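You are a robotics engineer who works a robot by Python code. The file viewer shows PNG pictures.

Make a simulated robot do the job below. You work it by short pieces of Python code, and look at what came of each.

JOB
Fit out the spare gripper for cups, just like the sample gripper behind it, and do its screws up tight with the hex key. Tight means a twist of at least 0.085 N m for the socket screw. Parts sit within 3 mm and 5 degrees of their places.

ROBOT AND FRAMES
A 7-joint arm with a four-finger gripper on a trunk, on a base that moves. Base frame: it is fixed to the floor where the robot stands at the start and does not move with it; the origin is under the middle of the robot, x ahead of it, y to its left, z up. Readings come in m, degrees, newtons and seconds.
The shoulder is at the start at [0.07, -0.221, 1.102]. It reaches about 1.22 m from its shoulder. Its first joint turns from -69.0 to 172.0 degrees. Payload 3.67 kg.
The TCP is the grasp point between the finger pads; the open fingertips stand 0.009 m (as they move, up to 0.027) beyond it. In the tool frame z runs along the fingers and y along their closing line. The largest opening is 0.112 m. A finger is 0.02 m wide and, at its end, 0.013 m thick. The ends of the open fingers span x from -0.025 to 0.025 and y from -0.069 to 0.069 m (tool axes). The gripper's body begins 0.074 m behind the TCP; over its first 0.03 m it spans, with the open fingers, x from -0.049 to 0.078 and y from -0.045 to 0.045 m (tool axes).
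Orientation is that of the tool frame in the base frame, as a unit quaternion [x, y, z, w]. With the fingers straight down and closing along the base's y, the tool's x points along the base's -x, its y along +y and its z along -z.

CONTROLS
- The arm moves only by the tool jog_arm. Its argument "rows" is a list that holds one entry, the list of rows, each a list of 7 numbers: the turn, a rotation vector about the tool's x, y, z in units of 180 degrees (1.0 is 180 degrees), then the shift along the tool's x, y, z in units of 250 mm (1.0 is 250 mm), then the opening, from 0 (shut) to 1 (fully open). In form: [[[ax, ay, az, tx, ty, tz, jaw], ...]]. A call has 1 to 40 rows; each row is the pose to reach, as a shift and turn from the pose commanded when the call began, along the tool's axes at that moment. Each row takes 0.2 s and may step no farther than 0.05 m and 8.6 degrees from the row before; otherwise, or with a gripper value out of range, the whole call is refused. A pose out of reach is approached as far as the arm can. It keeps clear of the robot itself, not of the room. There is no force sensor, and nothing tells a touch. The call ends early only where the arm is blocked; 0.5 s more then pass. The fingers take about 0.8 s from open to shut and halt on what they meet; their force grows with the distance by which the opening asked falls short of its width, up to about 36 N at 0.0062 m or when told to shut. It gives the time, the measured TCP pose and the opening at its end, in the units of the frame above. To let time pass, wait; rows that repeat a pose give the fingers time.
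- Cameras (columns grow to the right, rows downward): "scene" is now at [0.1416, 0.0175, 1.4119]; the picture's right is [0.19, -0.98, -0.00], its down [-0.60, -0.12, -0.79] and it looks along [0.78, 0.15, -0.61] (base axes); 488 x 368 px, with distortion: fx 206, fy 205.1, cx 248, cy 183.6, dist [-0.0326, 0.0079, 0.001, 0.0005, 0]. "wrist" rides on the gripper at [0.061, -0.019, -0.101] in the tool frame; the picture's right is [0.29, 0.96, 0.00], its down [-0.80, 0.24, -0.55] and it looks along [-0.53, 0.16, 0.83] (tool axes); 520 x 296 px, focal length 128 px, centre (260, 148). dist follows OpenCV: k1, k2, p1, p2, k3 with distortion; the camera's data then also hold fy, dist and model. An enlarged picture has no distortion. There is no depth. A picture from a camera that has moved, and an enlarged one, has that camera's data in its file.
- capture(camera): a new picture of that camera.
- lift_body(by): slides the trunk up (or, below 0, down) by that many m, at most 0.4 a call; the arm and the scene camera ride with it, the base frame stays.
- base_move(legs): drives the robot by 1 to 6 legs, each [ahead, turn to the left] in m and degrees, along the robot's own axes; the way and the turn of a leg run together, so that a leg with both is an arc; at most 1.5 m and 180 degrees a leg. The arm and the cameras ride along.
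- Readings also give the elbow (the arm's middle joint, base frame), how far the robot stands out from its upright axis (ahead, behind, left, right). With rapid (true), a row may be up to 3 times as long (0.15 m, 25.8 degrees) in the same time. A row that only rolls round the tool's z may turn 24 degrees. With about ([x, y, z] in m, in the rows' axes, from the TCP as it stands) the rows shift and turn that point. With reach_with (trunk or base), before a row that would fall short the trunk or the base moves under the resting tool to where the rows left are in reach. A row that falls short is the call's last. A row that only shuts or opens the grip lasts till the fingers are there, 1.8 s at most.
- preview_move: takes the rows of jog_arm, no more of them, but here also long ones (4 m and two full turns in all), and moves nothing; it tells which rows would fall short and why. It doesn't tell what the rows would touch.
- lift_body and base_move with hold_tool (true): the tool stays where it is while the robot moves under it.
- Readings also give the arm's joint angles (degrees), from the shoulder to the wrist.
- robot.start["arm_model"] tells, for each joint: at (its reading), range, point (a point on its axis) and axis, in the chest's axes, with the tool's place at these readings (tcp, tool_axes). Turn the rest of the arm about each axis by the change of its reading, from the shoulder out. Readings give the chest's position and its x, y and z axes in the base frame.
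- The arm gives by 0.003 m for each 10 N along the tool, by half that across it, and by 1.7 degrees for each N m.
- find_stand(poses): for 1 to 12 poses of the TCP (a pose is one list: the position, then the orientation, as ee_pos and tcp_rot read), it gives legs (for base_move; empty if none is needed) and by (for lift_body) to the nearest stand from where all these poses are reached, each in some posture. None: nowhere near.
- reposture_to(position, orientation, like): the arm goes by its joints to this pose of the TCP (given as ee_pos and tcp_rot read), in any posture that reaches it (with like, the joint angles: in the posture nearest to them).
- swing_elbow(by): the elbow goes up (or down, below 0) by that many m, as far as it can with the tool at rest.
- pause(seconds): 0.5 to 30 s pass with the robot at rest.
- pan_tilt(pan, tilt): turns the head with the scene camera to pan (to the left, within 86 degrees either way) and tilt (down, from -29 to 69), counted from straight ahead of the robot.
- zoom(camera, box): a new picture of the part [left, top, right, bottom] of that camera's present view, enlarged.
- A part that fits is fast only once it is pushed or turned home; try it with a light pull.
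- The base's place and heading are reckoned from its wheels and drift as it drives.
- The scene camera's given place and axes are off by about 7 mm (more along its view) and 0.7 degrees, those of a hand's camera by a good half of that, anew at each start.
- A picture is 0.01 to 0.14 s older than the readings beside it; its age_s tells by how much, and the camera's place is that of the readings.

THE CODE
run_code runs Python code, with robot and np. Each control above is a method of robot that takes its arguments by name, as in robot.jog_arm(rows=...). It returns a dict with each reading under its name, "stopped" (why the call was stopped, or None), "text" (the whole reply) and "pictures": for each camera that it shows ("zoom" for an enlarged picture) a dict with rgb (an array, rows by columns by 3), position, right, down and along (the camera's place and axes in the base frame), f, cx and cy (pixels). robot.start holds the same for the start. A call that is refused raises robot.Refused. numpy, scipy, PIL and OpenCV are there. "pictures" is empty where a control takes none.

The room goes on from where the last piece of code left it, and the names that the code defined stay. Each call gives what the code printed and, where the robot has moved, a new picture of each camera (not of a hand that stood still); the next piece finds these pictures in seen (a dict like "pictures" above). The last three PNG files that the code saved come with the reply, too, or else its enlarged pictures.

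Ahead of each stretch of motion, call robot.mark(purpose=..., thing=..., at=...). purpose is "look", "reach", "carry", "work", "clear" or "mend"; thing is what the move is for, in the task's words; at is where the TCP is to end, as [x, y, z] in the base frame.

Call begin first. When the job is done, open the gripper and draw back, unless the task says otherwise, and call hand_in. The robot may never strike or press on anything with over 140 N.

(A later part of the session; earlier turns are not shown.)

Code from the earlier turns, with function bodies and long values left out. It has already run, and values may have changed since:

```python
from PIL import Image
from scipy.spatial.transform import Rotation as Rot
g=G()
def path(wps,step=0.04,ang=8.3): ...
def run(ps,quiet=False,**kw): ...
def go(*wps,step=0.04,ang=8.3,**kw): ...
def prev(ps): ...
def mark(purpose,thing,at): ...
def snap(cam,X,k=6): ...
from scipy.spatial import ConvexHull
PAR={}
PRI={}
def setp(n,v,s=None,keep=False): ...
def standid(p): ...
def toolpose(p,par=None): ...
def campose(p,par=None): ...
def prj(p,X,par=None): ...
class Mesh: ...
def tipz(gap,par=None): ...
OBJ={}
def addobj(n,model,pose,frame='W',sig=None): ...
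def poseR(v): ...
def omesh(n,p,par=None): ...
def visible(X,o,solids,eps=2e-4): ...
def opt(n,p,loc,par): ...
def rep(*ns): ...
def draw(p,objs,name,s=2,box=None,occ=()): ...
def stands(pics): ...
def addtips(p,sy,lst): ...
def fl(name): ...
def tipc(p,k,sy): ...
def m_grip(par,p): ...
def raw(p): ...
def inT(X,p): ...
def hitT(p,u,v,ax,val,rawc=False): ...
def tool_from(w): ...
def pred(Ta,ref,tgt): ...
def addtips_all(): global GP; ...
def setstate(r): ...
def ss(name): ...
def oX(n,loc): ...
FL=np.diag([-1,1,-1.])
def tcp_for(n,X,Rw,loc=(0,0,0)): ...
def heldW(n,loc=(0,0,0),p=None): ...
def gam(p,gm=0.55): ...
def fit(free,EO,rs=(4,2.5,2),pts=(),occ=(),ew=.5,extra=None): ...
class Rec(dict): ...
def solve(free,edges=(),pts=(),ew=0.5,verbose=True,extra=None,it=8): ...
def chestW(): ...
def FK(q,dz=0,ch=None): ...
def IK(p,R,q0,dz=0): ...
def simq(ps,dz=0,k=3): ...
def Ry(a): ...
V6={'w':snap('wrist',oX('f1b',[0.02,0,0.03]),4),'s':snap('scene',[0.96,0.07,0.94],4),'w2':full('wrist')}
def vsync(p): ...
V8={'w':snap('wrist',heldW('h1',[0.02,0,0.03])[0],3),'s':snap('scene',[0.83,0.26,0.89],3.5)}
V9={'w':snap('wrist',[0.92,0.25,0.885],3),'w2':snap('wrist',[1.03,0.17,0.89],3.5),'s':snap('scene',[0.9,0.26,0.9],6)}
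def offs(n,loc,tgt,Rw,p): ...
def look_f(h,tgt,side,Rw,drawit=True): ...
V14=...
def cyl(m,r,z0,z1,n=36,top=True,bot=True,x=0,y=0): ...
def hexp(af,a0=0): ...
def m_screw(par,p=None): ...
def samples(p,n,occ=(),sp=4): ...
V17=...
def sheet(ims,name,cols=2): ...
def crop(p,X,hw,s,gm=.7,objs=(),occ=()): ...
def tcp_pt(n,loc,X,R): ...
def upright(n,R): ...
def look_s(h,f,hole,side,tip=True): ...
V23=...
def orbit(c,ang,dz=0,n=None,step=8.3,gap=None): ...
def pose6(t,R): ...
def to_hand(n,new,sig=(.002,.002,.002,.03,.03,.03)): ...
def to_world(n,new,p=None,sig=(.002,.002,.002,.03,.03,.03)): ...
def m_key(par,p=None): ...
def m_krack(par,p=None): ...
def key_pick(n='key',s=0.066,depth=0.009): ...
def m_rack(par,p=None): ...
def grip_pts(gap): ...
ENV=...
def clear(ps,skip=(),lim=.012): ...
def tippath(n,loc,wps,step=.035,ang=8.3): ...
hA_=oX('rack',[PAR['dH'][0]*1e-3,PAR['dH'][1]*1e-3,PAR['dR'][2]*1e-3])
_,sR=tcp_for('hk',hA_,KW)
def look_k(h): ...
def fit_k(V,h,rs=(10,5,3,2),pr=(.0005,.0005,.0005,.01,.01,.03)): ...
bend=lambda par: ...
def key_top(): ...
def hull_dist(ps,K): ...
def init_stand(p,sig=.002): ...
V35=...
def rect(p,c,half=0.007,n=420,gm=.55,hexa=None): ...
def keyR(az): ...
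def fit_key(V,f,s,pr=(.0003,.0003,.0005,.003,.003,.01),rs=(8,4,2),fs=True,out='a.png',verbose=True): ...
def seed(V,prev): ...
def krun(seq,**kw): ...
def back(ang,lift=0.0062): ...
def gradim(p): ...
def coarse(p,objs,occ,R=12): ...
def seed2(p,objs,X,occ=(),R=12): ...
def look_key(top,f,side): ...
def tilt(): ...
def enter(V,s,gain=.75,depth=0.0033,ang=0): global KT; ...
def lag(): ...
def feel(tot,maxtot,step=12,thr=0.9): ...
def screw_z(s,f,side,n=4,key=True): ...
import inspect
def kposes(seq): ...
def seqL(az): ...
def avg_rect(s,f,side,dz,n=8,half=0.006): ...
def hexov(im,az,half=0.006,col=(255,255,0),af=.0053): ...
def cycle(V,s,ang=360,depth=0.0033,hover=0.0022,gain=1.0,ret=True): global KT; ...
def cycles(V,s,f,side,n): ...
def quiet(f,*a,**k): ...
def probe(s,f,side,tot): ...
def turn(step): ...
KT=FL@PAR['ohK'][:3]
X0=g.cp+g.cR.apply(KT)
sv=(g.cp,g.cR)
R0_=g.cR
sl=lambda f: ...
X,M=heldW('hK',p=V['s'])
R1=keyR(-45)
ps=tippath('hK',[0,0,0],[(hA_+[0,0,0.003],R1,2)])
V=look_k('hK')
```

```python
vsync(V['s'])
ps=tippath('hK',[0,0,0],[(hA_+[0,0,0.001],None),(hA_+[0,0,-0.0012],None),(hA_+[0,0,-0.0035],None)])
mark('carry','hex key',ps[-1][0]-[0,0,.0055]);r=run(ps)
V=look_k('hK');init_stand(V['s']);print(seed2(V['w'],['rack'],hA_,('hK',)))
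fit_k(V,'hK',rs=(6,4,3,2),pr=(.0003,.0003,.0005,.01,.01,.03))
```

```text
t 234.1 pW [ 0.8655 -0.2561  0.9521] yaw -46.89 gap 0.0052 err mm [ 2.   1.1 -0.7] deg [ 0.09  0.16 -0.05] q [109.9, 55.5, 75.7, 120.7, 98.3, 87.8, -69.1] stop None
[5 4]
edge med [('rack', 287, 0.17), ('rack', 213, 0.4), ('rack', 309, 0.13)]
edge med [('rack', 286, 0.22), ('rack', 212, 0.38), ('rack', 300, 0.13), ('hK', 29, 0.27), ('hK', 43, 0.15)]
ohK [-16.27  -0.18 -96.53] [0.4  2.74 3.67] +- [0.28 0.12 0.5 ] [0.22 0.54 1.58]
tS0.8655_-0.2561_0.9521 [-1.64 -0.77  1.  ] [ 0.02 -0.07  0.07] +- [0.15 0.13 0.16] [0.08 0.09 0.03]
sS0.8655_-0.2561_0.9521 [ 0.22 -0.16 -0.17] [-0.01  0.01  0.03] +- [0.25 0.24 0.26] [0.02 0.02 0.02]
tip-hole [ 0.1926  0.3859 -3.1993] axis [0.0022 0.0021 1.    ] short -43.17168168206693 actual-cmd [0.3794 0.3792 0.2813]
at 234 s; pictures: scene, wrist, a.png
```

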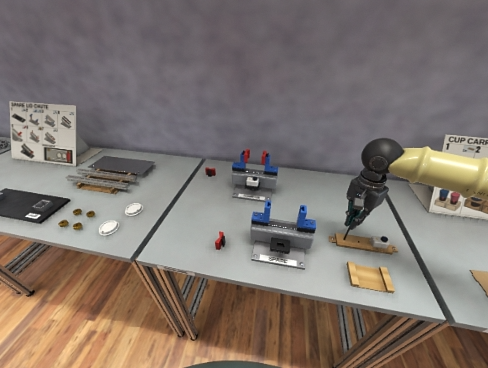

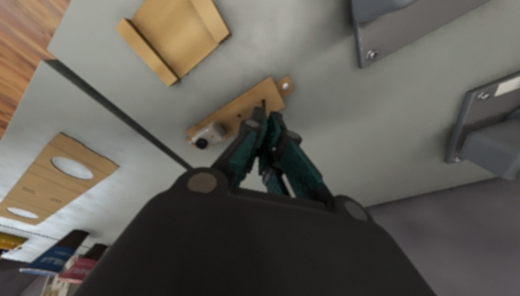

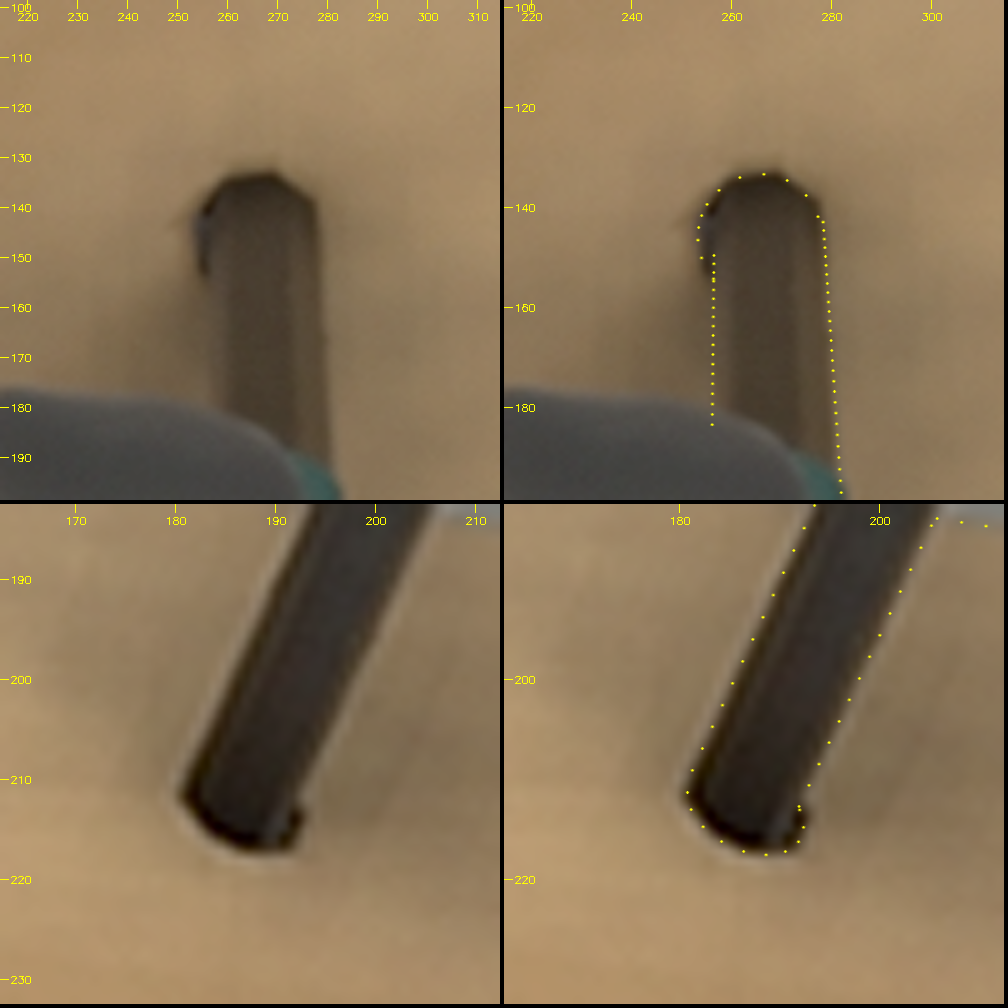

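```python
vsync(V['s'])
def keypts(v):
    L=np.array([[0,0,z] for z in np.arange(0,0.0925,0.002)]+[[x,0,0.092] for x in np.arange(0,0.034,0.002)]);return L@poseR(v).T+v[:3]
PAR['okeyS'][5]=np.radians(-43.5)
Kl=keypts(PAR['okeyS'])
up6=np.array([hA_[0],hA_[1],0.8498,0,0,np.radians(-43.5)])
pg,Rg=tcp_for('hk',up6[:3],poseR(up6));print(pg,(Rg*sR.inv()).as_rotvec(degrees=True))
zt=Rg.apply([0,0,1]);pre=pg-zt*0.04
p1=g.cp+[-0.0002,-0.0003,-0.0058];Rc=g.cR
sl=lambda f:Rot.from_rotvec((Rg*Rc.inv()).as_rotvec()*f)*Rc
ps=path([(p1,None,None,2),(p1,None,0.03,1),(p1+[0.002,-0.002,0.034],None,0.036,2),(p1+[0.012,0.012,0.04],sl(.3),0.04),(pre+[0,0,0.012],sl(.75),0.04),(pre,Rg,0.04)])
print(len(ps));print(hull_dist(ps[2:],Kl));clear(ps);prev(ps)
sv=(g.cp,g.cR,g.cj);g.cp,g.cR,g.cj=ps[-1];ap=path([(pg,Rg,0.04,4)]);g.cp,g.cR,g.cj=sv;print(hull_dist(ap,Kl));clear(ap)
```

```text
[ 0.8715 -0.2326  0.919 ] [0.1603 0.1812 2.6238]
17
[13.1 14.6 16.2 14.1 16.  18.2 20.9 18.5 17.  16.2 16.1 16.7 16.2 13.3 10.8]
clearance {}
every row is in reach
[7.2 7.  7.  7. ]
clearance {}
at 234 s; pictures: scene, wrist
```

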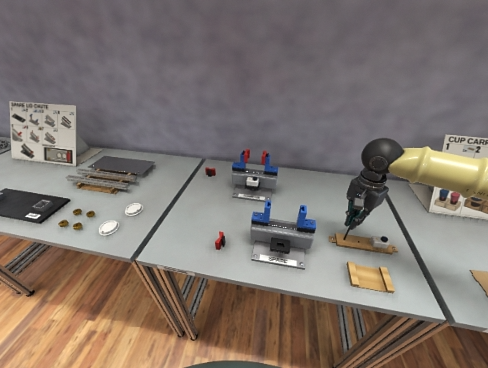

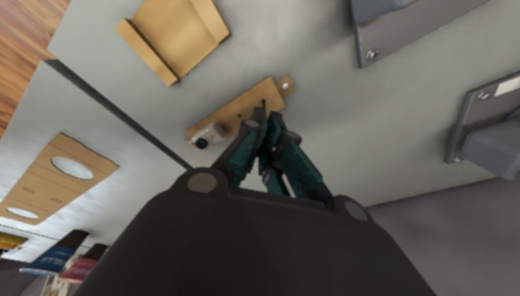

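```python
mark('carry','hex key',p1);r=run(ps[:3])
mark('reach','hex key',pg);r=run(ps[3:])
V45={'w':snap('wrist',hA_+[0,0,0.04],2.5),'w6':snap('wrist',hA_+[0,0,0.004],6),'s':snap('scene',hA_+[0,-0.01,0.045],6)}
init_stand(V45['s']);print(seed2(V45['w6'],['rack'],hA_,()))
fit(stands([V45['s']]),[(V45['w'],'rack'),(V45['w6'],'rack'),(V45['s'],'rack')],rs=(6,3,2),occ=('keyS',));rep(*stands([V45['s']]))
draw(V45['w'],['keyS','rack'],'a.png',2);draw(V45['s'],['keyS','rack'],'b.png',2)
```

```text
t 235.0 pW [ 0.8656 -0.2571  0.9484] yaw -46.83 gap 0.0296 err mm [1.9 0.  1.1] deg [0.28 0.18 0.  ] q [109.5, 55.7, 75.5, 120.7, 98.2, 87.3, -69.3] stop None
t 238.4 pW [ 0.8902 -0.2143  0.9508] yaw -131.99 gap 0.0395 err mm [1.9 0.4 0.2] deg [0.07 0.   0.02] q [122.4, 27.0, 48.7, 101.2, 123.2, 99.8, 8.6] stop None
[6 0]
edge med [('rack', 116, 0.18), ('rack', 215, 0.19), ('rack', 303, 0.09)]
tS0.8902_-0.2143_0.9508 [-2.48 -0.08 -0.56] [ 0.   -0.12  0.05] +- [0.13 0.15 0.2 ] [0.07 0.08 0.05]
sS0.8902_-0.2143_0.9508 [-0.01 -0.02 -0.03] [-0.02  0.01  0.02] +- [0.26 0.25 0.27] [0.02 0.02 0.02]
at 238 s; pictures: scene, wrist, a.png, b.png
```

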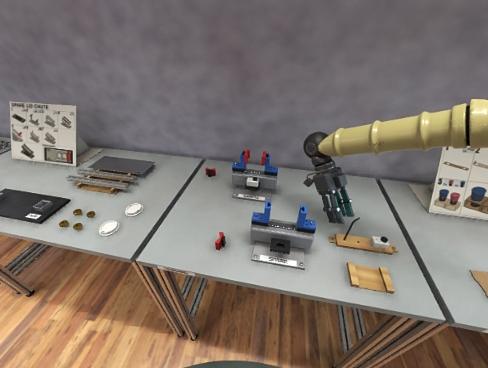

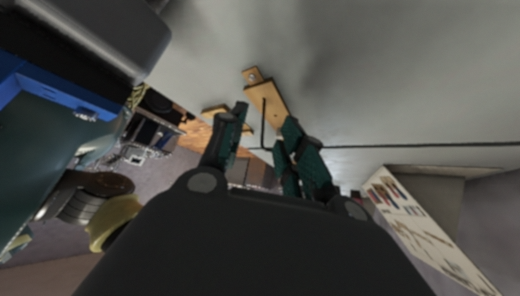

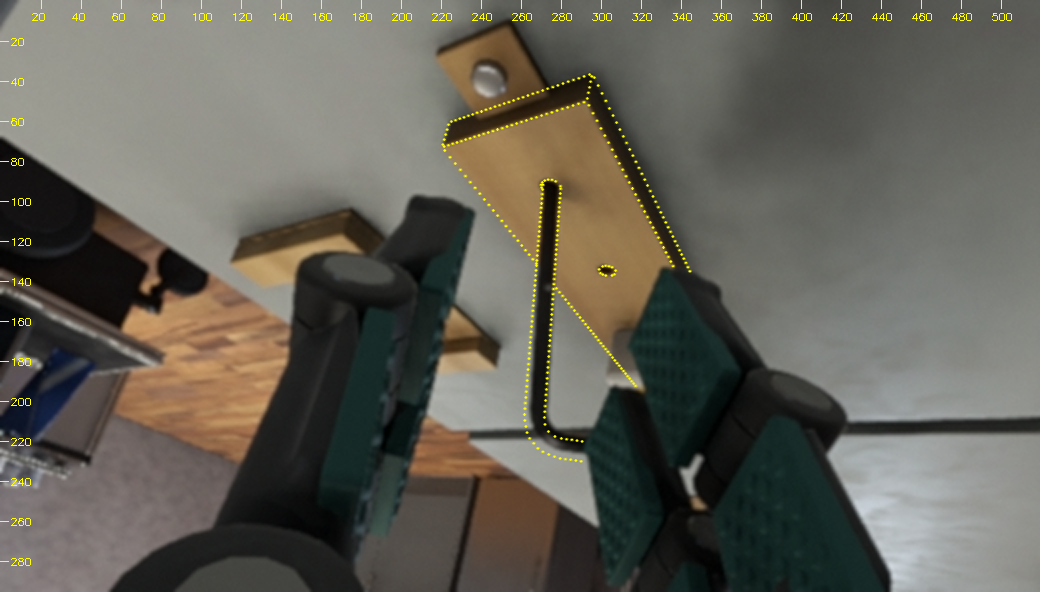

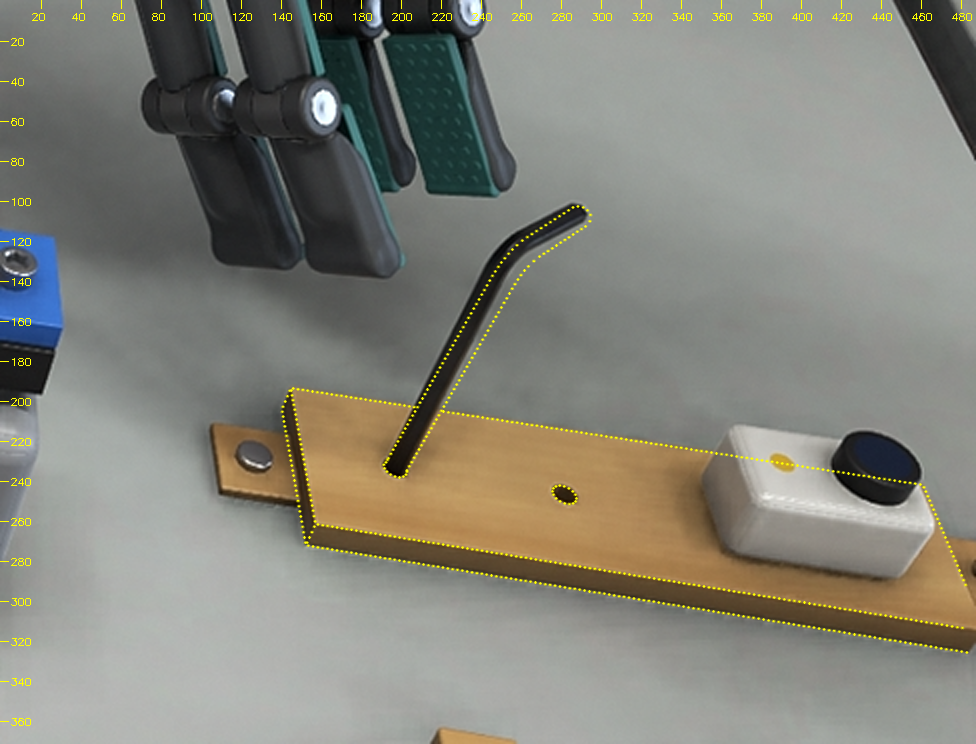

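```python
PRI['okeyS']=(PAR['okeyS'].copy(),np.array([.001,.001,.001,.05,.05,.1]))
fit(['okeyS'],[(V45['w'],'keyS'),(V45['s'],'keyS'),(V45['w6'],'keyS')],rs=(6,4,2,1.5),occ=('rack',));rep('okeyS')
vsync(V45['s'])
vS=PAR['okeyS'].copy();vh=vS.copy();vh[3:5]*=0.6;vh[:2]=hA_[:2]+(vS[:2]-hA_[:2])*.6
pg,Rg=tcp_for('hk',vh[:3],poseR(vh));zt=Rg.apply([0,0,1])
ap=path([(pg-zt*0.025,Rg,0.034,1),(pg,Rg,0.03,2)]);print(pg,hull_dist(ap,keypts(vS)));clear(ap)
mark('reach','hex key',pg)
r=run(ap)
V46={'w':snap('wrist',hA_+[0,0,0.04],2.5),'w6':snap('wrist',hA_+[0,0,0.004],6),'s':snap('scene',hA_+[0,-0.01,0.045],6)}
init_stand(V46['s']);print(seed2(V46['w6'],['rack'],hA_,()))
fit(stands([V46['s']]),[(V46['w'],'rack'),(V46['w6'],'rack'),(V46['s'],'rack'),(V46['w'],'keyS')],rs=(6,3,2),occ=('keyS',));rep(*stands([V46['s']]))
t,M=toolpose(V46['s']);print('tool err (tool axes)',M.T@(t-pg)*1e3)
draw(V46['w'],['keyS','rack'],'a.png',2);draw(V46['s'],['keyS','rack'],'b.png',2)
```

```text
edge med [('keyS', 66, 0.58), ('keyS', 79, 0.22), ('keyS', 79, 0.53)]
okeyS [ 854.32 -248.79  849.68] [ -1.63   7.04 -47.03] +- [0.08 0.11 0.17] [0.14 0.1  0.39]
[ 0.8764 -0.2362  0.9183] [6.4 6.4 6.4]
clearance {}
t 239.8 pW [ 0.8787 -0.2348  0.9189] yaw -131.82 gap 0.0302 err mm [2.3 1.4 0.7] deg [0.07 0.44 0.11] q [120.0, 29.7, 47.4, 101.3, 124.9, 98.7, 8.1] stop None
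[ 0 -3]
edge med [('rack', 98, 0.24), ('rack', 179, 0.48), ('rack', 300, 0.09), ('keyS', 95, 0.74)]
tS0.8787_-0.2348_0.9189 [-1.98 -1.42 -0.58] [ 0.19 -0.34 -0.  ] +- [0.08 0.11 0.12] [0.06 0.05 0.06]
sS0.8787_-0.2348_0.9189 [ 0.02 -0.   -0.04] [-0.03  0.01  0.03] +- [0.26 0.25 0.27] [0.02 0.02 0.02]
tool err (tool axes) [ 0.0964  0.1846 -0.2017]
at 240 s; pictures: scene, wrist, a.png, b.png
```

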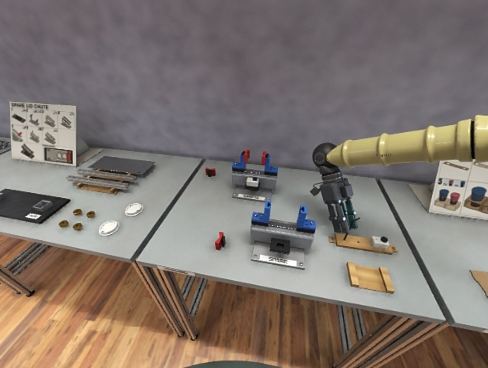

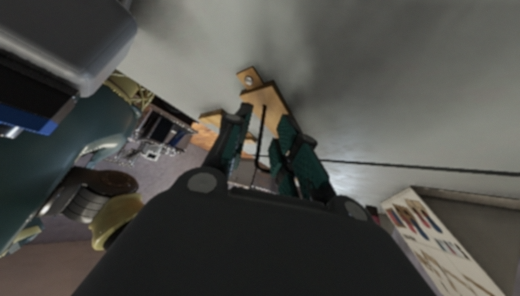

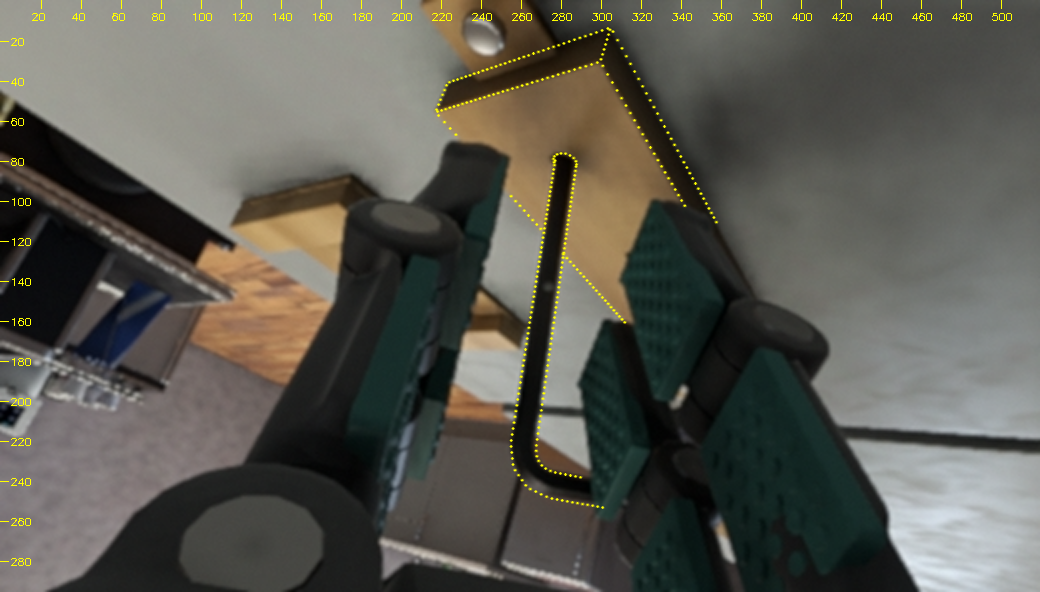

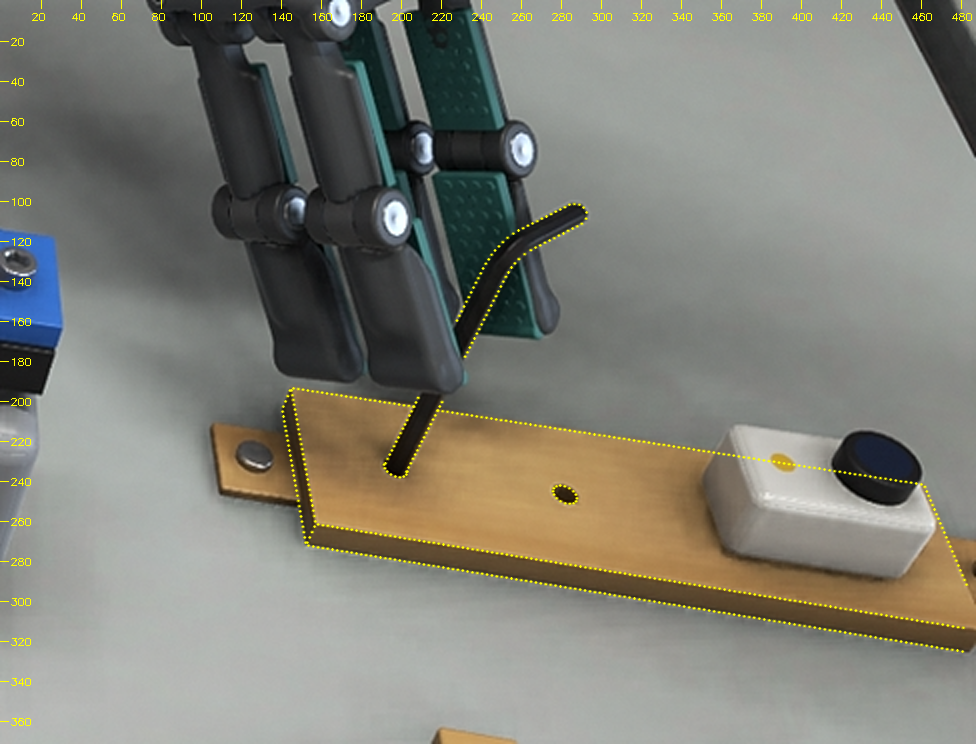

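```python
r=go((None,None,0.014,1),(None,None,0.0,1))
if g.gap>0.009: r=go((None,None,0.0,1))
ax=poseR(vh)[:,2]
mark('carry','hex key',g.cp+ax*0.025)
r=go((g.cp+ax*0.012,None,None,2),(g.cp+ax*0.028,None,None,1))
V47={'w':snap('wrist',hA_+[0,0,0.07],2.5),'w6':snap('wrist',hA_+[0,0,0.02],6),'s':snap('scene',hA_+[0,-0.01,0.06],6)}
init_stand(V47['s']);print(seed2(V47['w6'],['rack'],hA_,('hk',)))
fit(stands([V47['s']]),[(V47['w'],'rack'),(V47['w6'],'rack'),(V47['s'],'rack')],rs=(6,3,2),occ=('hk',));rep(*stands([V47['s']]))
PRI['ohk']=(PAR['ohk'].copy(),np.array([.002,.002,.002,.05,.05,.1]))
fit(['ohk'],[(V47['w'],'hk'),(V47['w6'],'hk'),(V47['s'],'hk')],rs=(8,5,3,2),occ=());rep('ohk')
draw(V47['w'],['hk','rack'],'a.png',2);draw(V47['s'],['hk','rack'],'b.png',2)
```

```text
t 240.8 pW [ 0.8781 -0.2374  0.9198] yaw -131.73 gap 0.0063 err mm [ 1.7 -1.2  1.5] deg [0.08 0.42 0.21] q [120.1, 29.7, 47.4, 101.4, 124.9, 98.7, 8.1] stop None
t 241.9 pW [ 0.8792 -0.2361  0.946 ] yaw -131.80 gap 0.0063 err mm [ 1.   1.2 -0.2] deg [0.13 0.37 0.14] q [122.0, 30.0, 47.9, 101.0, 126.1, 100.6, 7.4] stop None
[-1 -4]
edge med [('rack', 135, 0.14), ('rack', 203, 0.24), ('rack', 314, 0.11)]
tS0.8792_-0.2361_0.9460 [-1.29 -0.98 -0.18] [-0.08 -0.24  0.19] +- [0.12 0.15 0.19] [0.08 0.09 0.06]
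sS0.8792_-0.2361_0.9460 [ 0.08 -0.   -0.05] [-0.02  0.    0.03] +- [0.25 0.25 0.26] [0.02 0.02 0.02]
edge med [('hk', 27, 0.43), ('hk', 44, 0.44), ('hk', 67, 0.28)]
ohk [-24.18   0.1  -67.77] [37.07  0.29 88.31] +- [0.07 0.04 0.15] [0.13 0.3  0.44]
at 242 s; pictures: scene, wrist, a.png, b.png
```

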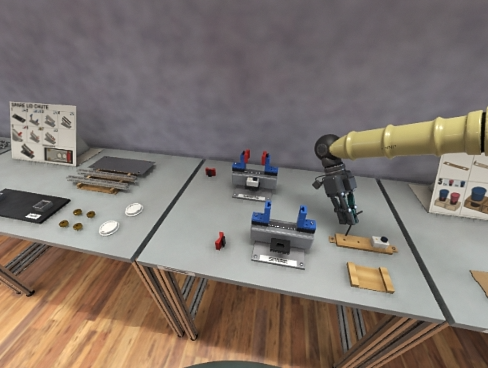

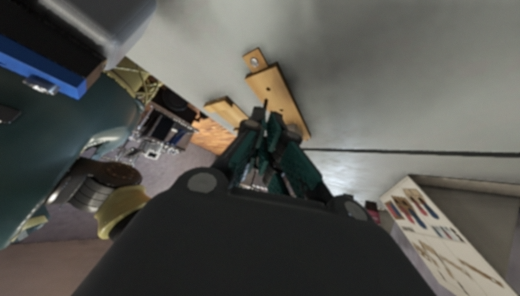

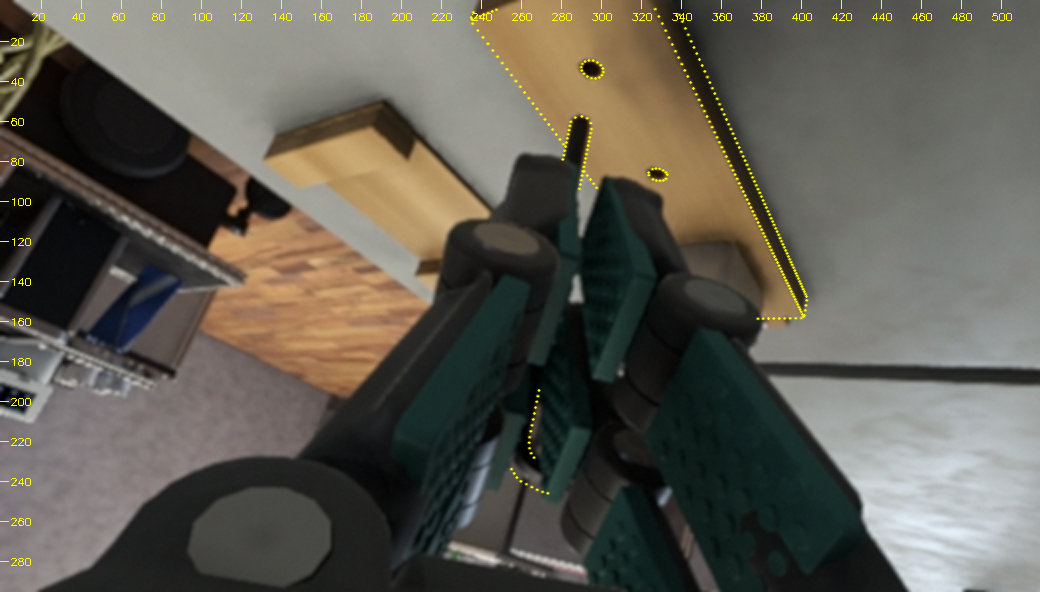

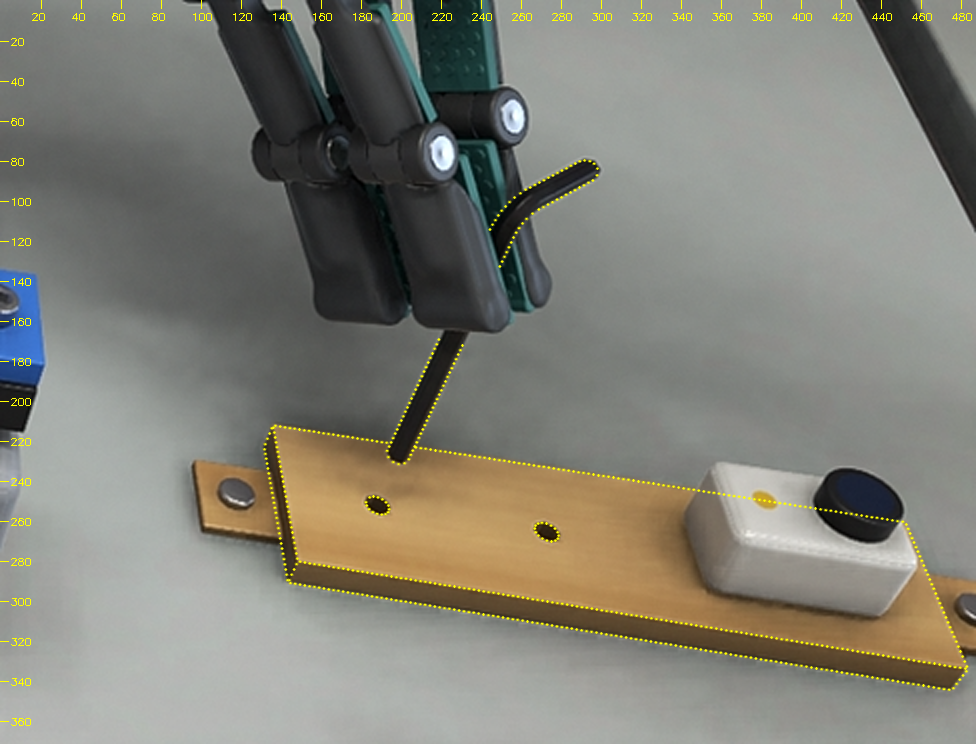

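```python
vsync(V47['s'])
vk=PAR['okey'];pk,Rk=tcp_for('hk',vk[:3],poseR(vk));print(pk,(Rk*key_pick()[1].inv()).as_rotvec(degrees=True),key_pick()[0])
Rc=g.cR;sl=lambda f:Rot.from_rotvec((Rk*Rc.inv()).as_rotvec()*f)*Rc
ps=path([(g.cp+[-0.015,-0.008,0.025],sl(.15),None),(pk+[0.04,0.02,0.075],sl(.7),None),(pk+[0.004,0,0.035],sl(.97),None),(pk+[0,0,0.012],Rk,None)])
print(len(ps));clear(ps,lim=.03);prev(ps)
Kloc=keypts(PAR['ohk'])
def objclear(ps,Kloc,lim=.03,skip=()):
    out={}
    for i,(p,R,j) in enumerate(ps):
        X=R.apply(Kloc@FL.T)+p
        for n,b in ENV.items():
            if n in skip: continue
            lo,hi=np.array(b[::2]),np.array(b[1::2]);d=np.linalg.norm(np.maximum(0,np.maximum(lo-X,X-hi)),axis=1).min()
            if d<out.get(n,(lim,))[0]: out[n]=(round(float(d),4),i)
    print('object clearance',out)
objclear(ps,Kloc);simq(ps)
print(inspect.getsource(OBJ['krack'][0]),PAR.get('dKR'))
```

```text
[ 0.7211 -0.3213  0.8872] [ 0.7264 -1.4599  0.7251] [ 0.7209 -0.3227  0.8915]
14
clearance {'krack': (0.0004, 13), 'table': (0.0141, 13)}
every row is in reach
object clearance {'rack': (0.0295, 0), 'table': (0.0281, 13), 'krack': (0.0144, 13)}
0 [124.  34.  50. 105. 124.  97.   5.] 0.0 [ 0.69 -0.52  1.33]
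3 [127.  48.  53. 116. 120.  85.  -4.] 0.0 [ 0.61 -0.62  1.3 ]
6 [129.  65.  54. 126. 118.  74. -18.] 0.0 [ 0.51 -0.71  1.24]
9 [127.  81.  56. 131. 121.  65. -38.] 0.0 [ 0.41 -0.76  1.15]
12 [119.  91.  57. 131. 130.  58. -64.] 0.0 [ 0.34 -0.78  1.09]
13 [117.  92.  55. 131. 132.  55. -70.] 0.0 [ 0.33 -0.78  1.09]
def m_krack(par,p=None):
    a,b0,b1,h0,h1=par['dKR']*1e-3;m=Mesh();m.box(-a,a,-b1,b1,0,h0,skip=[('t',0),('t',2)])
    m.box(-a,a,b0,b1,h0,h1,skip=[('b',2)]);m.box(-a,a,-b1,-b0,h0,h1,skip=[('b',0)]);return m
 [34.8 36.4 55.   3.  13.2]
at 242 s; pictures: scene, wrist
```

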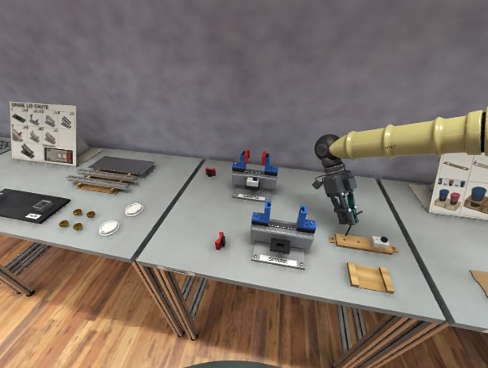

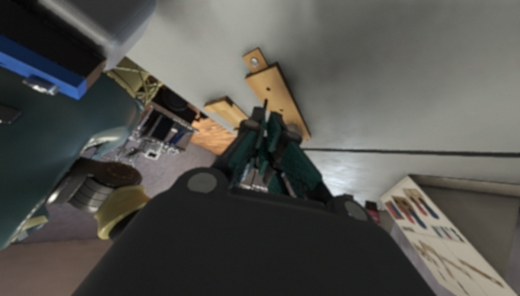

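```python
print('corner z',(pk+Rk.apply([-0.025,0,tipz(.006)]))[2],(pk+Rk.apply([-0.025,0,tipz(.022)]))[2],'floor',0.8523)
mark('carry','hex key',pk);r=run(ps)
kc=oX('krack',[0,0,0.01])
V48={'w':snap('wrist',kc+[0,0.02,0],2.2),'s':snap('scene',kc+[0,0,0.01],5)}
init_stand(V48['s']);print(seed2(V48['w'],['krack'],kc,('hk',)))
fit(stands([V48['s']]),[(V48['w'],'krack'),(V48['s'],'krack')],rs=(6,3,2),occ=('hk',));rep(*stands([V48['s']]))
PRI['ohk']=(PAR['ohk'].copy(),np.array([.001,.0005,.001,.02,.02,.03]))
fit(stands([V48['s']])+['ohk'],[(V48['w'],'krack'),(V48['s'],'krack'),(V48['w'],'hk'),(V48['s'],'hk')],rs=(4,3,2),occ=('hk',));rep('ohk',*stands([V48['s']]))
offs('hk',[0,0,0.05],oX('key',[0,0,0.05]),poseR(vk),V48['s'])
draw(V48['w'],['hk','krack'],'a.png',2);draw(V48['s'],['hk','krack'],'b.png',2)
```

```text
corner z 0.8523179302802497 0.8515356584375312 floor 0.8523
t 245.3 pW [ 0.7221 -0.3218  0.9001] yaw -87.70 gap 0.0063 err mm [ 1.  -0.5  0.9] deg [ 0.05  0.3  -0.33] q [119.0, 91.5, 53.0, 130.6, 131.9, 55.2, -69.3] stop None
[1 1]
edge med [('krack', 88, 0.25), ('krack', 281, 0.18)]
tS0.7221_-0.3218_0.9001 [-0.66  0.48  0.36] [-0.02  0.    0.02] +- [0.18 0.18 0.29] [0.11 0.11 0.11]
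sS0.7221_-0.3218_0.9001 [-0.07  0.04  0.  ] [-0.02  0.02  0.03] +- [0.25 0.25 0.27] [0.02 0.02 0.03]
edge med [('krack', 88, 0.21), ('krack', 282, 0.18), ('hk', 25, 0.41), ('hk', 52, 0.07)]
ohk [-23.95   0.02 -69.79] [35.83 -0.08 88.15] +- [0.29 0.15 0.31] [0.59 0.73 1.15]
tS0.7221_-0.3218_0.9001 [-0.62  0.61  0.23] [-0.03  0.    0.03] +- [0.17 0.17 0.27] [0.11 0.11 0.1 ]
sS0.7221_-0.3218_0.9001 [-0.07  0.04  0.  ] [-0.02  0.02  0.03] +- [0.25 0.25 0.27] [0.02 0.02 0.03]
off mm [-0.05  1.58 12.85] deg [-1.22  0.32 -0.75]
at 245 s; pictures: scene, wrist, a.png, b.png
```

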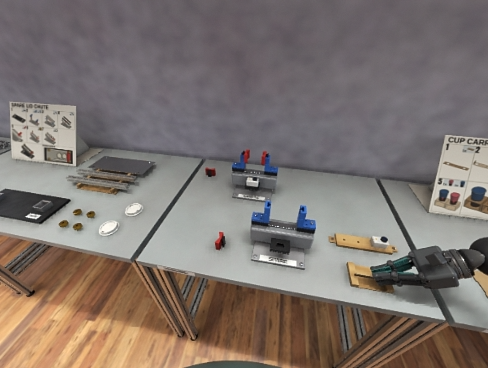

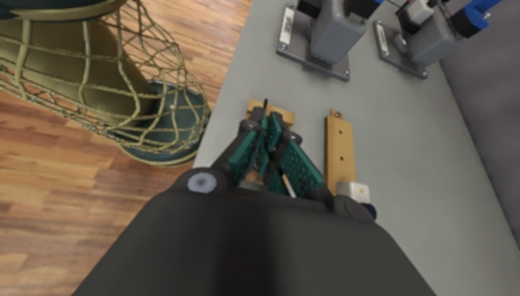

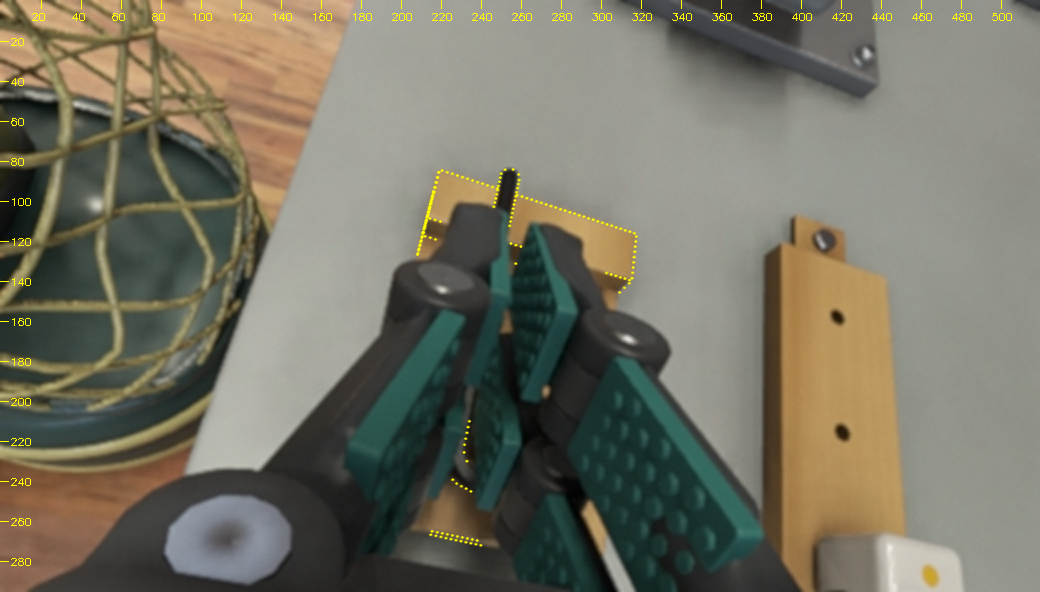

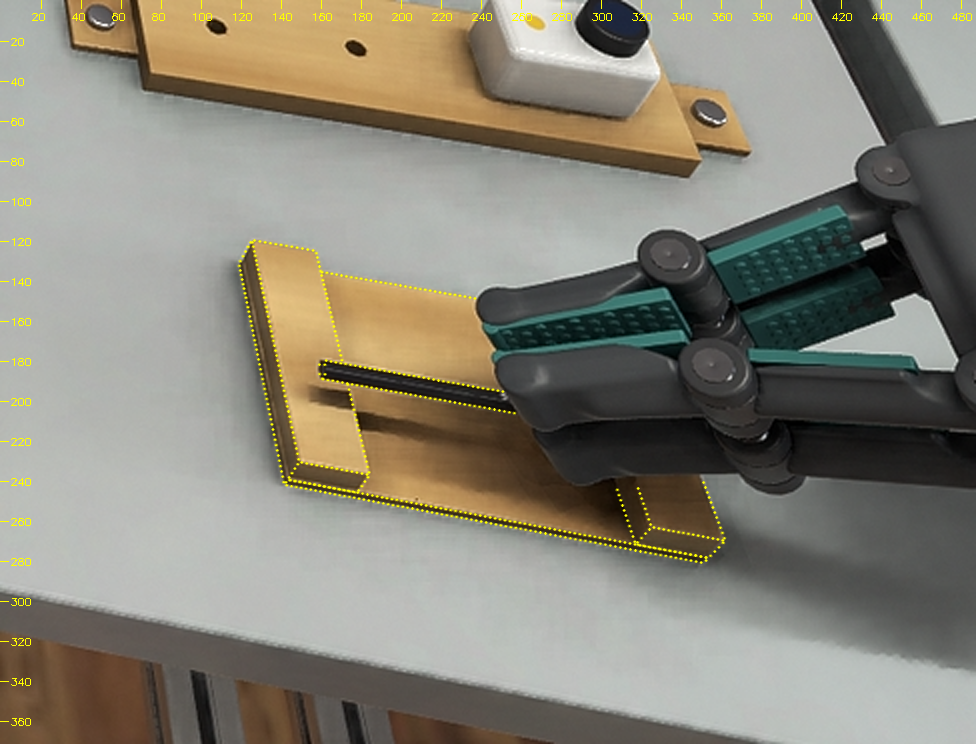

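```python
cw=np.array([0.856,-0.355,0.875]);cs=oX('sample',[-0.05,0,-0.035])
C={'s':snap('scene',cw,6),'w':snap('wrist',cw,5),'ss':snap('scene',cs,6),'ws':snap('wrist',cs,6),'sp':snap('scene',oX('spare',[-0.05,0,-0.045]),6)}
sheet([crop(C['s'],cw,70,5),crop(C['w'],cw,116,3),crop(C['ss'],cs,70,5),crop(C['sp'],oX('spare',[-0.05,0,-0.045]),70,5)],'a.png')
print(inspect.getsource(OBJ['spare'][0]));print({k:PAR[k] for k in PAR if k.startswith('d')});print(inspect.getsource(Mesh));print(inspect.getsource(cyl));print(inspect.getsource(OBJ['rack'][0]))
for nm in ['V1','V2','V6','V17','V23','V14','V15']: print(nm,list(globals()[nm].keys()))
```

```text
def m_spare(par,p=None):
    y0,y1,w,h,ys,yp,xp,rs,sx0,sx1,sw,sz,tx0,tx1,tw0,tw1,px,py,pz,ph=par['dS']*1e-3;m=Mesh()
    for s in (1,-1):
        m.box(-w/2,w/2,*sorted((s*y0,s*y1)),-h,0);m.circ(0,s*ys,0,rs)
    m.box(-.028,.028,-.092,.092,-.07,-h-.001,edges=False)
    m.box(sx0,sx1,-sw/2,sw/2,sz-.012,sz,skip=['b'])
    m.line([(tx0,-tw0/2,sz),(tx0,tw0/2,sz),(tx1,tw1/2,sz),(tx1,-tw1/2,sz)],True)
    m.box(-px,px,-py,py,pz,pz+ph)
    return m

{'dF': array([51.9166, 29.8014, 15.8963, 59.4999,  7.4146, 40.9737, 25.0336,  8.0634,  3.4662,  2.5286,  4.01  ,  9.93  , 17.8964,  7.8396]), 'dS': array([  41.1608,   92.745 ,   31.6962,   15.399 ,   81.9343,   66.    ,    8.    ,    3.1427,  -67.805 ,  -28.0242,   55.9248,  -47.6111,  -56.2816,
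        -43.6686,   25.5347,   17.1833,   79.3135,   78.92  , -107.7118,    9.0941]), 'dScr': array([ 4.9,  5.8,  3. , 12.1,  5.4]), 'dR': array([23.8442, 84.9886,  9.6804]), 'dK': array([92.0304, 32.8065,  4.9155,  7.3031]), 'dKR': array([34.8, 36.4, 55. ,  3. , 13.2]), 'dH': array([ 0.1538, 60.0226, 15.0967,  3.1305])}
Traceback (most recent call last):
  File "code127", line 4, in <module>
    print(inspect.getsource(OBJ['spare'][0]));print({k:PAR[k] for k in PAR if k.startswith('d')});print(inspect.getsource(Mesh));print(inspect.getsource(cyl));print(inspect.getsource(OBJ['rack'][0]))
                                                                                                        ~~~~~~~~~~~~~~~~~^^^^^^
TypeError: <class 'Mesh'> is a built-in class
at 245 s; pictures: a.png
```

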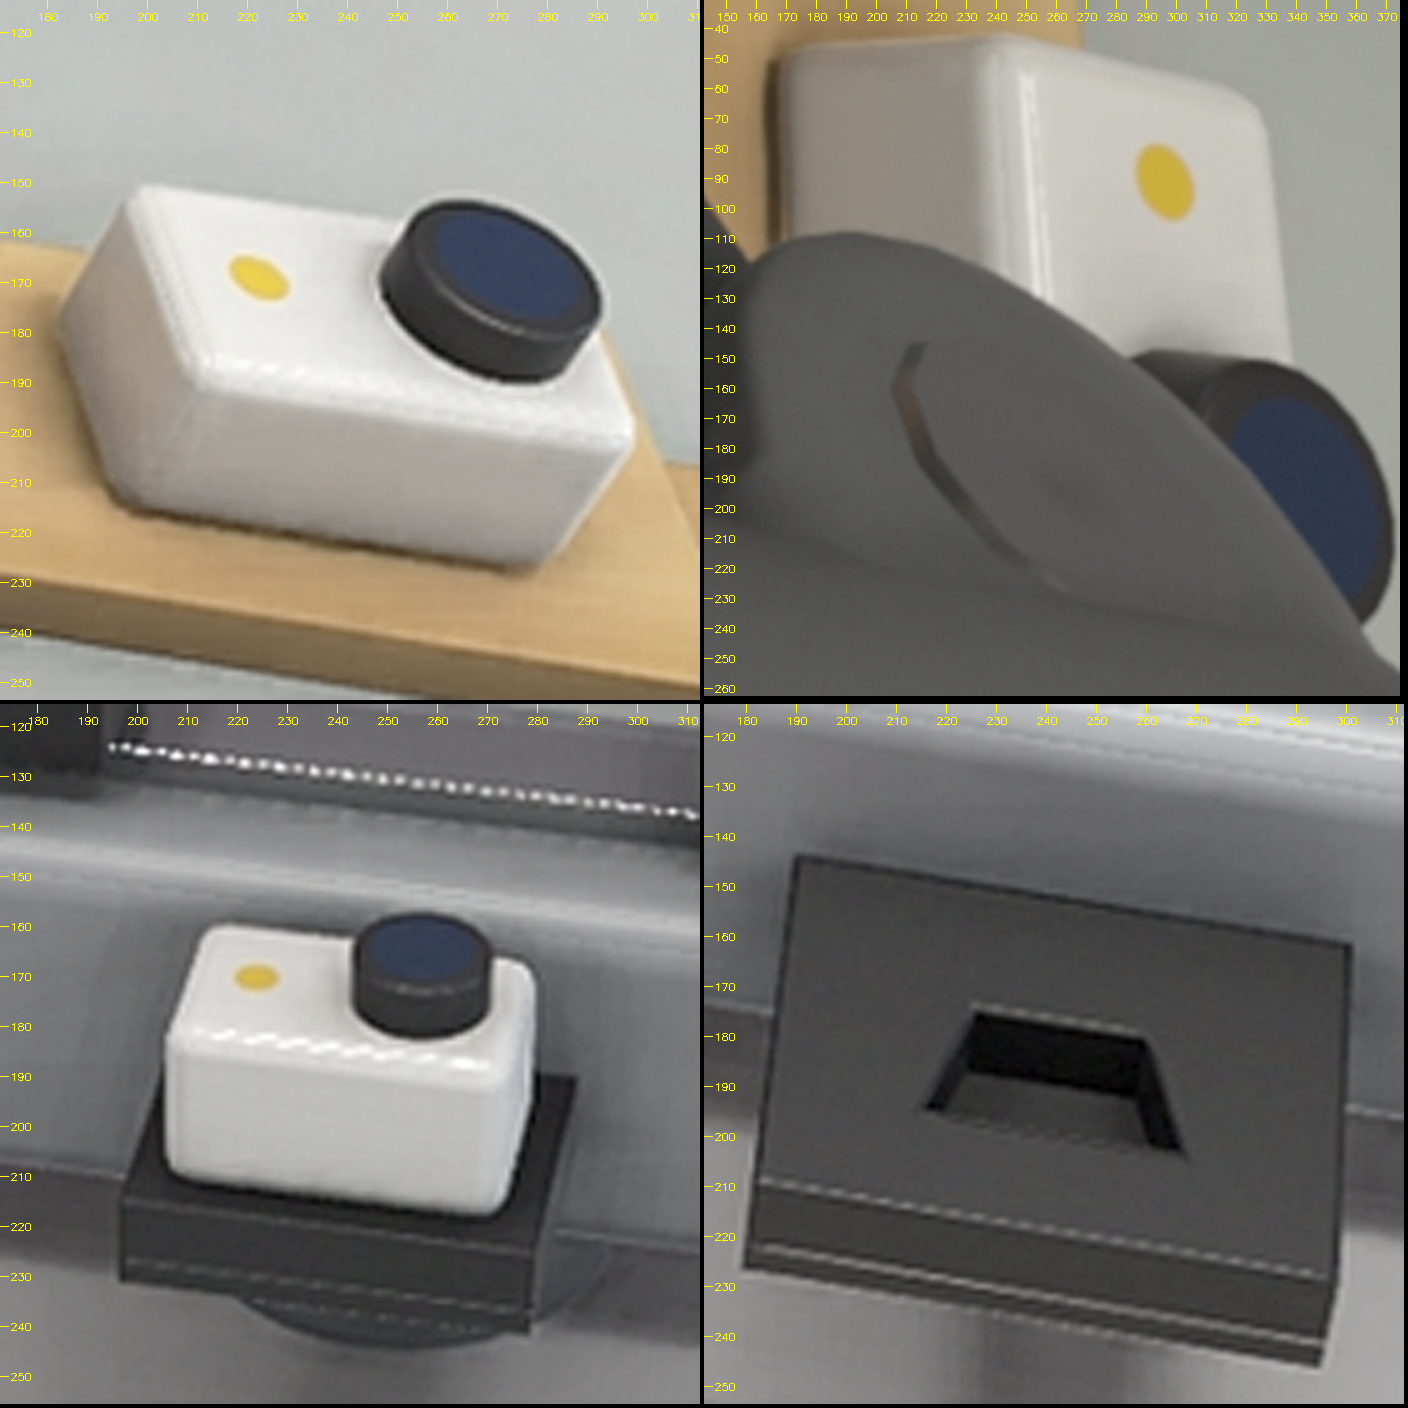

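```python
def samples(p,n,occ=(),sp=4):
    m=omesh(n,p);o,_=campose(p);uv=prj(p,m.V);E=list(m.E);I=[];S=[]
    for b,k in getattr(m,'SIL',[]):
        c0,c1=m.V[b:b+k].mean(0),m.V[b+k:b+2*k].mean(0);nn=np.cross(c1-c0,o-c0);d=(m.V[b:b+k]-c0)@nn
        E+=[(b+i,b+k+i) for i in (d.argmax(),d.argmin())]
    for b,k in getattr(m,'HS',[]):
        hv=ConvexHull(uv[b:b+k]).vertices+b;E+=[(hv[i],hv[(i+1)%len(hv)]) for i in range(len(hv))]
    E=np.array(E);acc=0
    for k,(a,b) in enumerate(E):
        l=np.linalg.norm(uv[a]-uv[b])
        if l>5000: continue
        if l<sp:
            acc+=l/sp*1.3
            if acc<1 or l<.2: continue
            acc-=1
        c=max(1,int(l/sp));I+=[k]*c;S+=list((np.arange(c)+.5)/c)
    I=np.array(I,int);S=np.array(S);A,B=E[I,0],E[I,1];X=m.V[A]*(1-S[:,None])+m.V[B]*S[:,None]
    sol=[]
    for q in dict.fromkeys((n,'grip',*occ)):
        mm=omesh(q,p);sol+=[ConvexHull(mm.V[s]).equations for s in mm.S]
    ok=visible(X,o,sol,1e-4);x=prj(p,X);H,W=p['rgb'].shape[:2]
    ok&=(x[:,0]>4)&(x[:,0]<W-5)&(x[:,1]>4)&(x[:,1]<H-5)
    t=uv[B]-uv[A];t/=np.linalg.norm(t,axis=1)[:,None]
    return A[ok],B[ok],S[ok],x[ok],t[ok]
_oct=np.array([(np.cos(e)*np.cos(a),np.cos(e)*np.sin(a),np.sin(e)) for e in np.radians([0,22.5,45,67.5]) for a in np.radians([0,22.5,45,67.5,90])]+[(0,0,1.)])
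def rbox(m,a,b,z0,z1,r):
    pts=[]
    for sx in (1,-1):
        for sy in (1,-1):
            for sz in (1,-1): pts+=list(np.array([sx*(a-r),sy*(b-r),z1-r if sz>0 else z0+r])+_oct*[sx,sy,sz]*r)
    i=len(m.V);m.hull(pts);m.HS=getattr(m,'HS',[])+[(i,len(pts))]
def m_cam(par,p=None):
    a,b,h,r,lx,ly,lr,lh,dx,dy,dr,gr=par['dC']*1e-3;m=Mesh();rbox(m,a,b,0,h,r)
    cyl(m,lr,h,h+lh,n=32,x=lx,y=ly,top=False);m.circ(dx,dy,h+.0002,dr,20);m.circ(lx,ly,h+lh+.0002,gr,28)
    i=len(m.V);m.V+=[(lx+(lr-d)*np.cos(t),ly+(lr-d)*np.sin(t),h+lh-z) for d,z in((0,.0007),(.0007,0),(0,lh)) for t in np.arange(32)*np.pi/16];m.HS+=[(i,96)]
    if par.get('plug') is not None and p is not None and p.get('plug'):
        x0,x1,w0,w1,d=par['dPl']*1e-3;m.prism([(x0,-w0/2),(x1,-w1/2),(x1,w1/2),(x0,w0/2)],-d,0,skip=['t'])
    return m
setp('dC',[15,23,22,2.5,0,-10,9,8,0,11,3.5,7],[2,2,3,1,2,3,1,2,2,3,1,1])
addobj('cam',m_cam,[0.8555,-0.355,0.8595,0,0,0.006],'W',[.004,.004,.001,.003,.003,.05])
addobj('camS',m_cam,[*oX('sample',[-0.05,0,-0.0476]),0,0,PAR['osample'][5]],'W',[.004,.004,.002,.003,.003,.05])
def scan(X,minscale=1.0,cams=('wrist','scene')):
    out=[]
    for nm in ['V%d'%i for i in range(1,70)]+['C']:
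        D=globals().get(nm)
        if not isinstance(D,dict): continue
        for k,p in D.items():
            if not isinstance(p,dict) or 'rgb' not in p or p.get('cam') not in cams: continue
            o,R=campose(p);Y=(X-o)@R
            if Y[2]<=0: continue
            u,v=prj(p,X[None])[0];H,W=p['rgb'].shape[:2];sc=p['f']/Y[2]/1e3
            if not(20<u<W-20 and 20<v<H-20) or sc<minscale: continue
            mm=omesh('grip',p)
            if not visible(X[None],o,[ConvexHull(mm.V[s]).equations for s in mm.S],1e-4)[0]: continue
            out.append((nm,k,p['cam'],round(sc,2),np.round((o-X)*1e3).astype(int).tolist(),'t'+standid(p) in PAR))
    return out
for o in scan(cw): print(o)
print()
for o in scan(cs,.9): print(o)
```

```text
('V1', 'rack', 'scene', np.float64(1.84), [-480, 341, 544], True)
('V15', 'rack', 'scene', np.float64(1.83), [-481, 341, 544], True)
('V17', 'w2', 'wrist', np.float64(3.93), [49, 104, 136], True)
('V17', 's', 'scene', np.float64(1.83), [-481, 341, 546], True)
('V18', 's', 'scene', np.float64(1.84), [-481, 340, 546], False)
('V19', 's', 'scene', np.float64(1.84), [-481, 340, 547], True)
('V23', 'w2', 'wrist', np.float64(3.36), [44, 83, 139], True)
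('V23', 'w3', 'wrist', np.float64(3.36), [44, 83, 139], True)
('V23', 's', 'scene', np.float64(1.84), [-482, 341, 540], True)
('V29', 'sr', 'scene', np.float64(1.84), [-481, 340, 541], True)
('V31', 's', 'scene', np.float64(1.84), [-481, 340, 540], True)
('V32', 's', 'scene', np.float64(1.84), [-481, 340, 540], True)
('V33', 's', 'scene', np.float64(1.84), [-481, 340, 540], True)
('V34', 's', 'scene', np.float64(1.84), [-481, 341, 540], True)
('V35', 'w', 'wrist', np.float64(2.26), [-35, 108, 215], True)
('V35', 'w2', 'wrist', np.float64(1.41), [-35, 108, 215], True)
('V35', 's', 'scene', np.float64(1.84), [-481, 340, 540], True)
('V36', 'w2', 'wrist', np.float64(1.46), [-37, 106, 208], True)
('V36', 's', 'scene', np.float64(1.84), [-481, 340, 542], True)
('V45', 's', 'scene', np.float64(1.84), [-481, 341, 541], True)
('V46', 's', 'scene', np.float64(1.85), [-481, 340, 541], True)
('V47', 's', 'scene', np.float64(1.84), [-481, 341, 541], True)
('V48', 's', 'scene', np.float64(1.52), [-481, 340, 541], True)
('C', 's', 'scene', np.float64(1.82), [-481, 340, 541], True)

('V1', 'back', 'scene', np.float64(1.5), [-649, -105, 498], True)
('V3', 'sf', 'scene', np.float64(1.24), [-650, -106, 498], True)
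('V4', 's', 'scene', np.float64(1.49), [-650, -105, 498], True)
('V5', 'sf', 'scene', np.float64(1.5), [-650, -106, 499], True)
('V6', 'w2', 'wrist', np.float64(1.49), [-19, -11, 117], True)
('V8', 'w2', 'wrist', np.float64(2.07), [-202, 186, 66], True)
('V9', 'w2', 'wrist', np.float64(2.15), [-202, 186, 55], True)
('V14', 's', 'scene', np.float64(1.49), [-650, -105, 499], True)
('V29', 'w2', 'wrist', np.float64(1.28), [-323, -459, 105], True)
('C', 'ss', 'scene', np.float64(1.5), [-650, -106, 494], True)
('C', 'ws', 'wrist', np.float64(2.59), [-325, -459, 90], True)
at 245 s; pictures: none, as the robot has not moved
```

```python
PC=[V17['w2'],V23['w3'],V35['w'],C['w'],C['s'],V47['s']]
def tile(p,X,mm,objs,size=460,occ=()):
    o,R=campose(p);sc=p['f']/((X-o)@R)[2]/1e3;hw=int(min(mm*sc,min(p['rgb'].shape[:2])//2-1));s=max(1,int(round(size/(2*hw))))
    return np.array(Image.fromarray(crop(p,X,hw,s,objs=objs,occ=occ)).resize((size,size)))
def grid(ims,name,cols=3):
    h,w=ims[0].shape[:2];rows=int(np.ceil(len(ims)/cols));out=np.zeros((rows*h,cols*w,3),np.uint8)
    for i,im in enumerate(ims): out[i//cols*h:(i//cols+1)*h,i%cols*w:(i%cols+1)*w]=im[...,:3]
    Image.fromarray(out).save(name)
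grid([tile(p,cw,38,['cam','rack']) for p in PC],'a.png')
PS=[V6['w2'],V8['w2'],V9['w2'],C['ws'],C['ss'],V14['s']]
grid([tile(p,cs,42,['camS','sample']) for p in PS],'b.png')
```

```text
at 245 s; pictures: a.png, b.png
```

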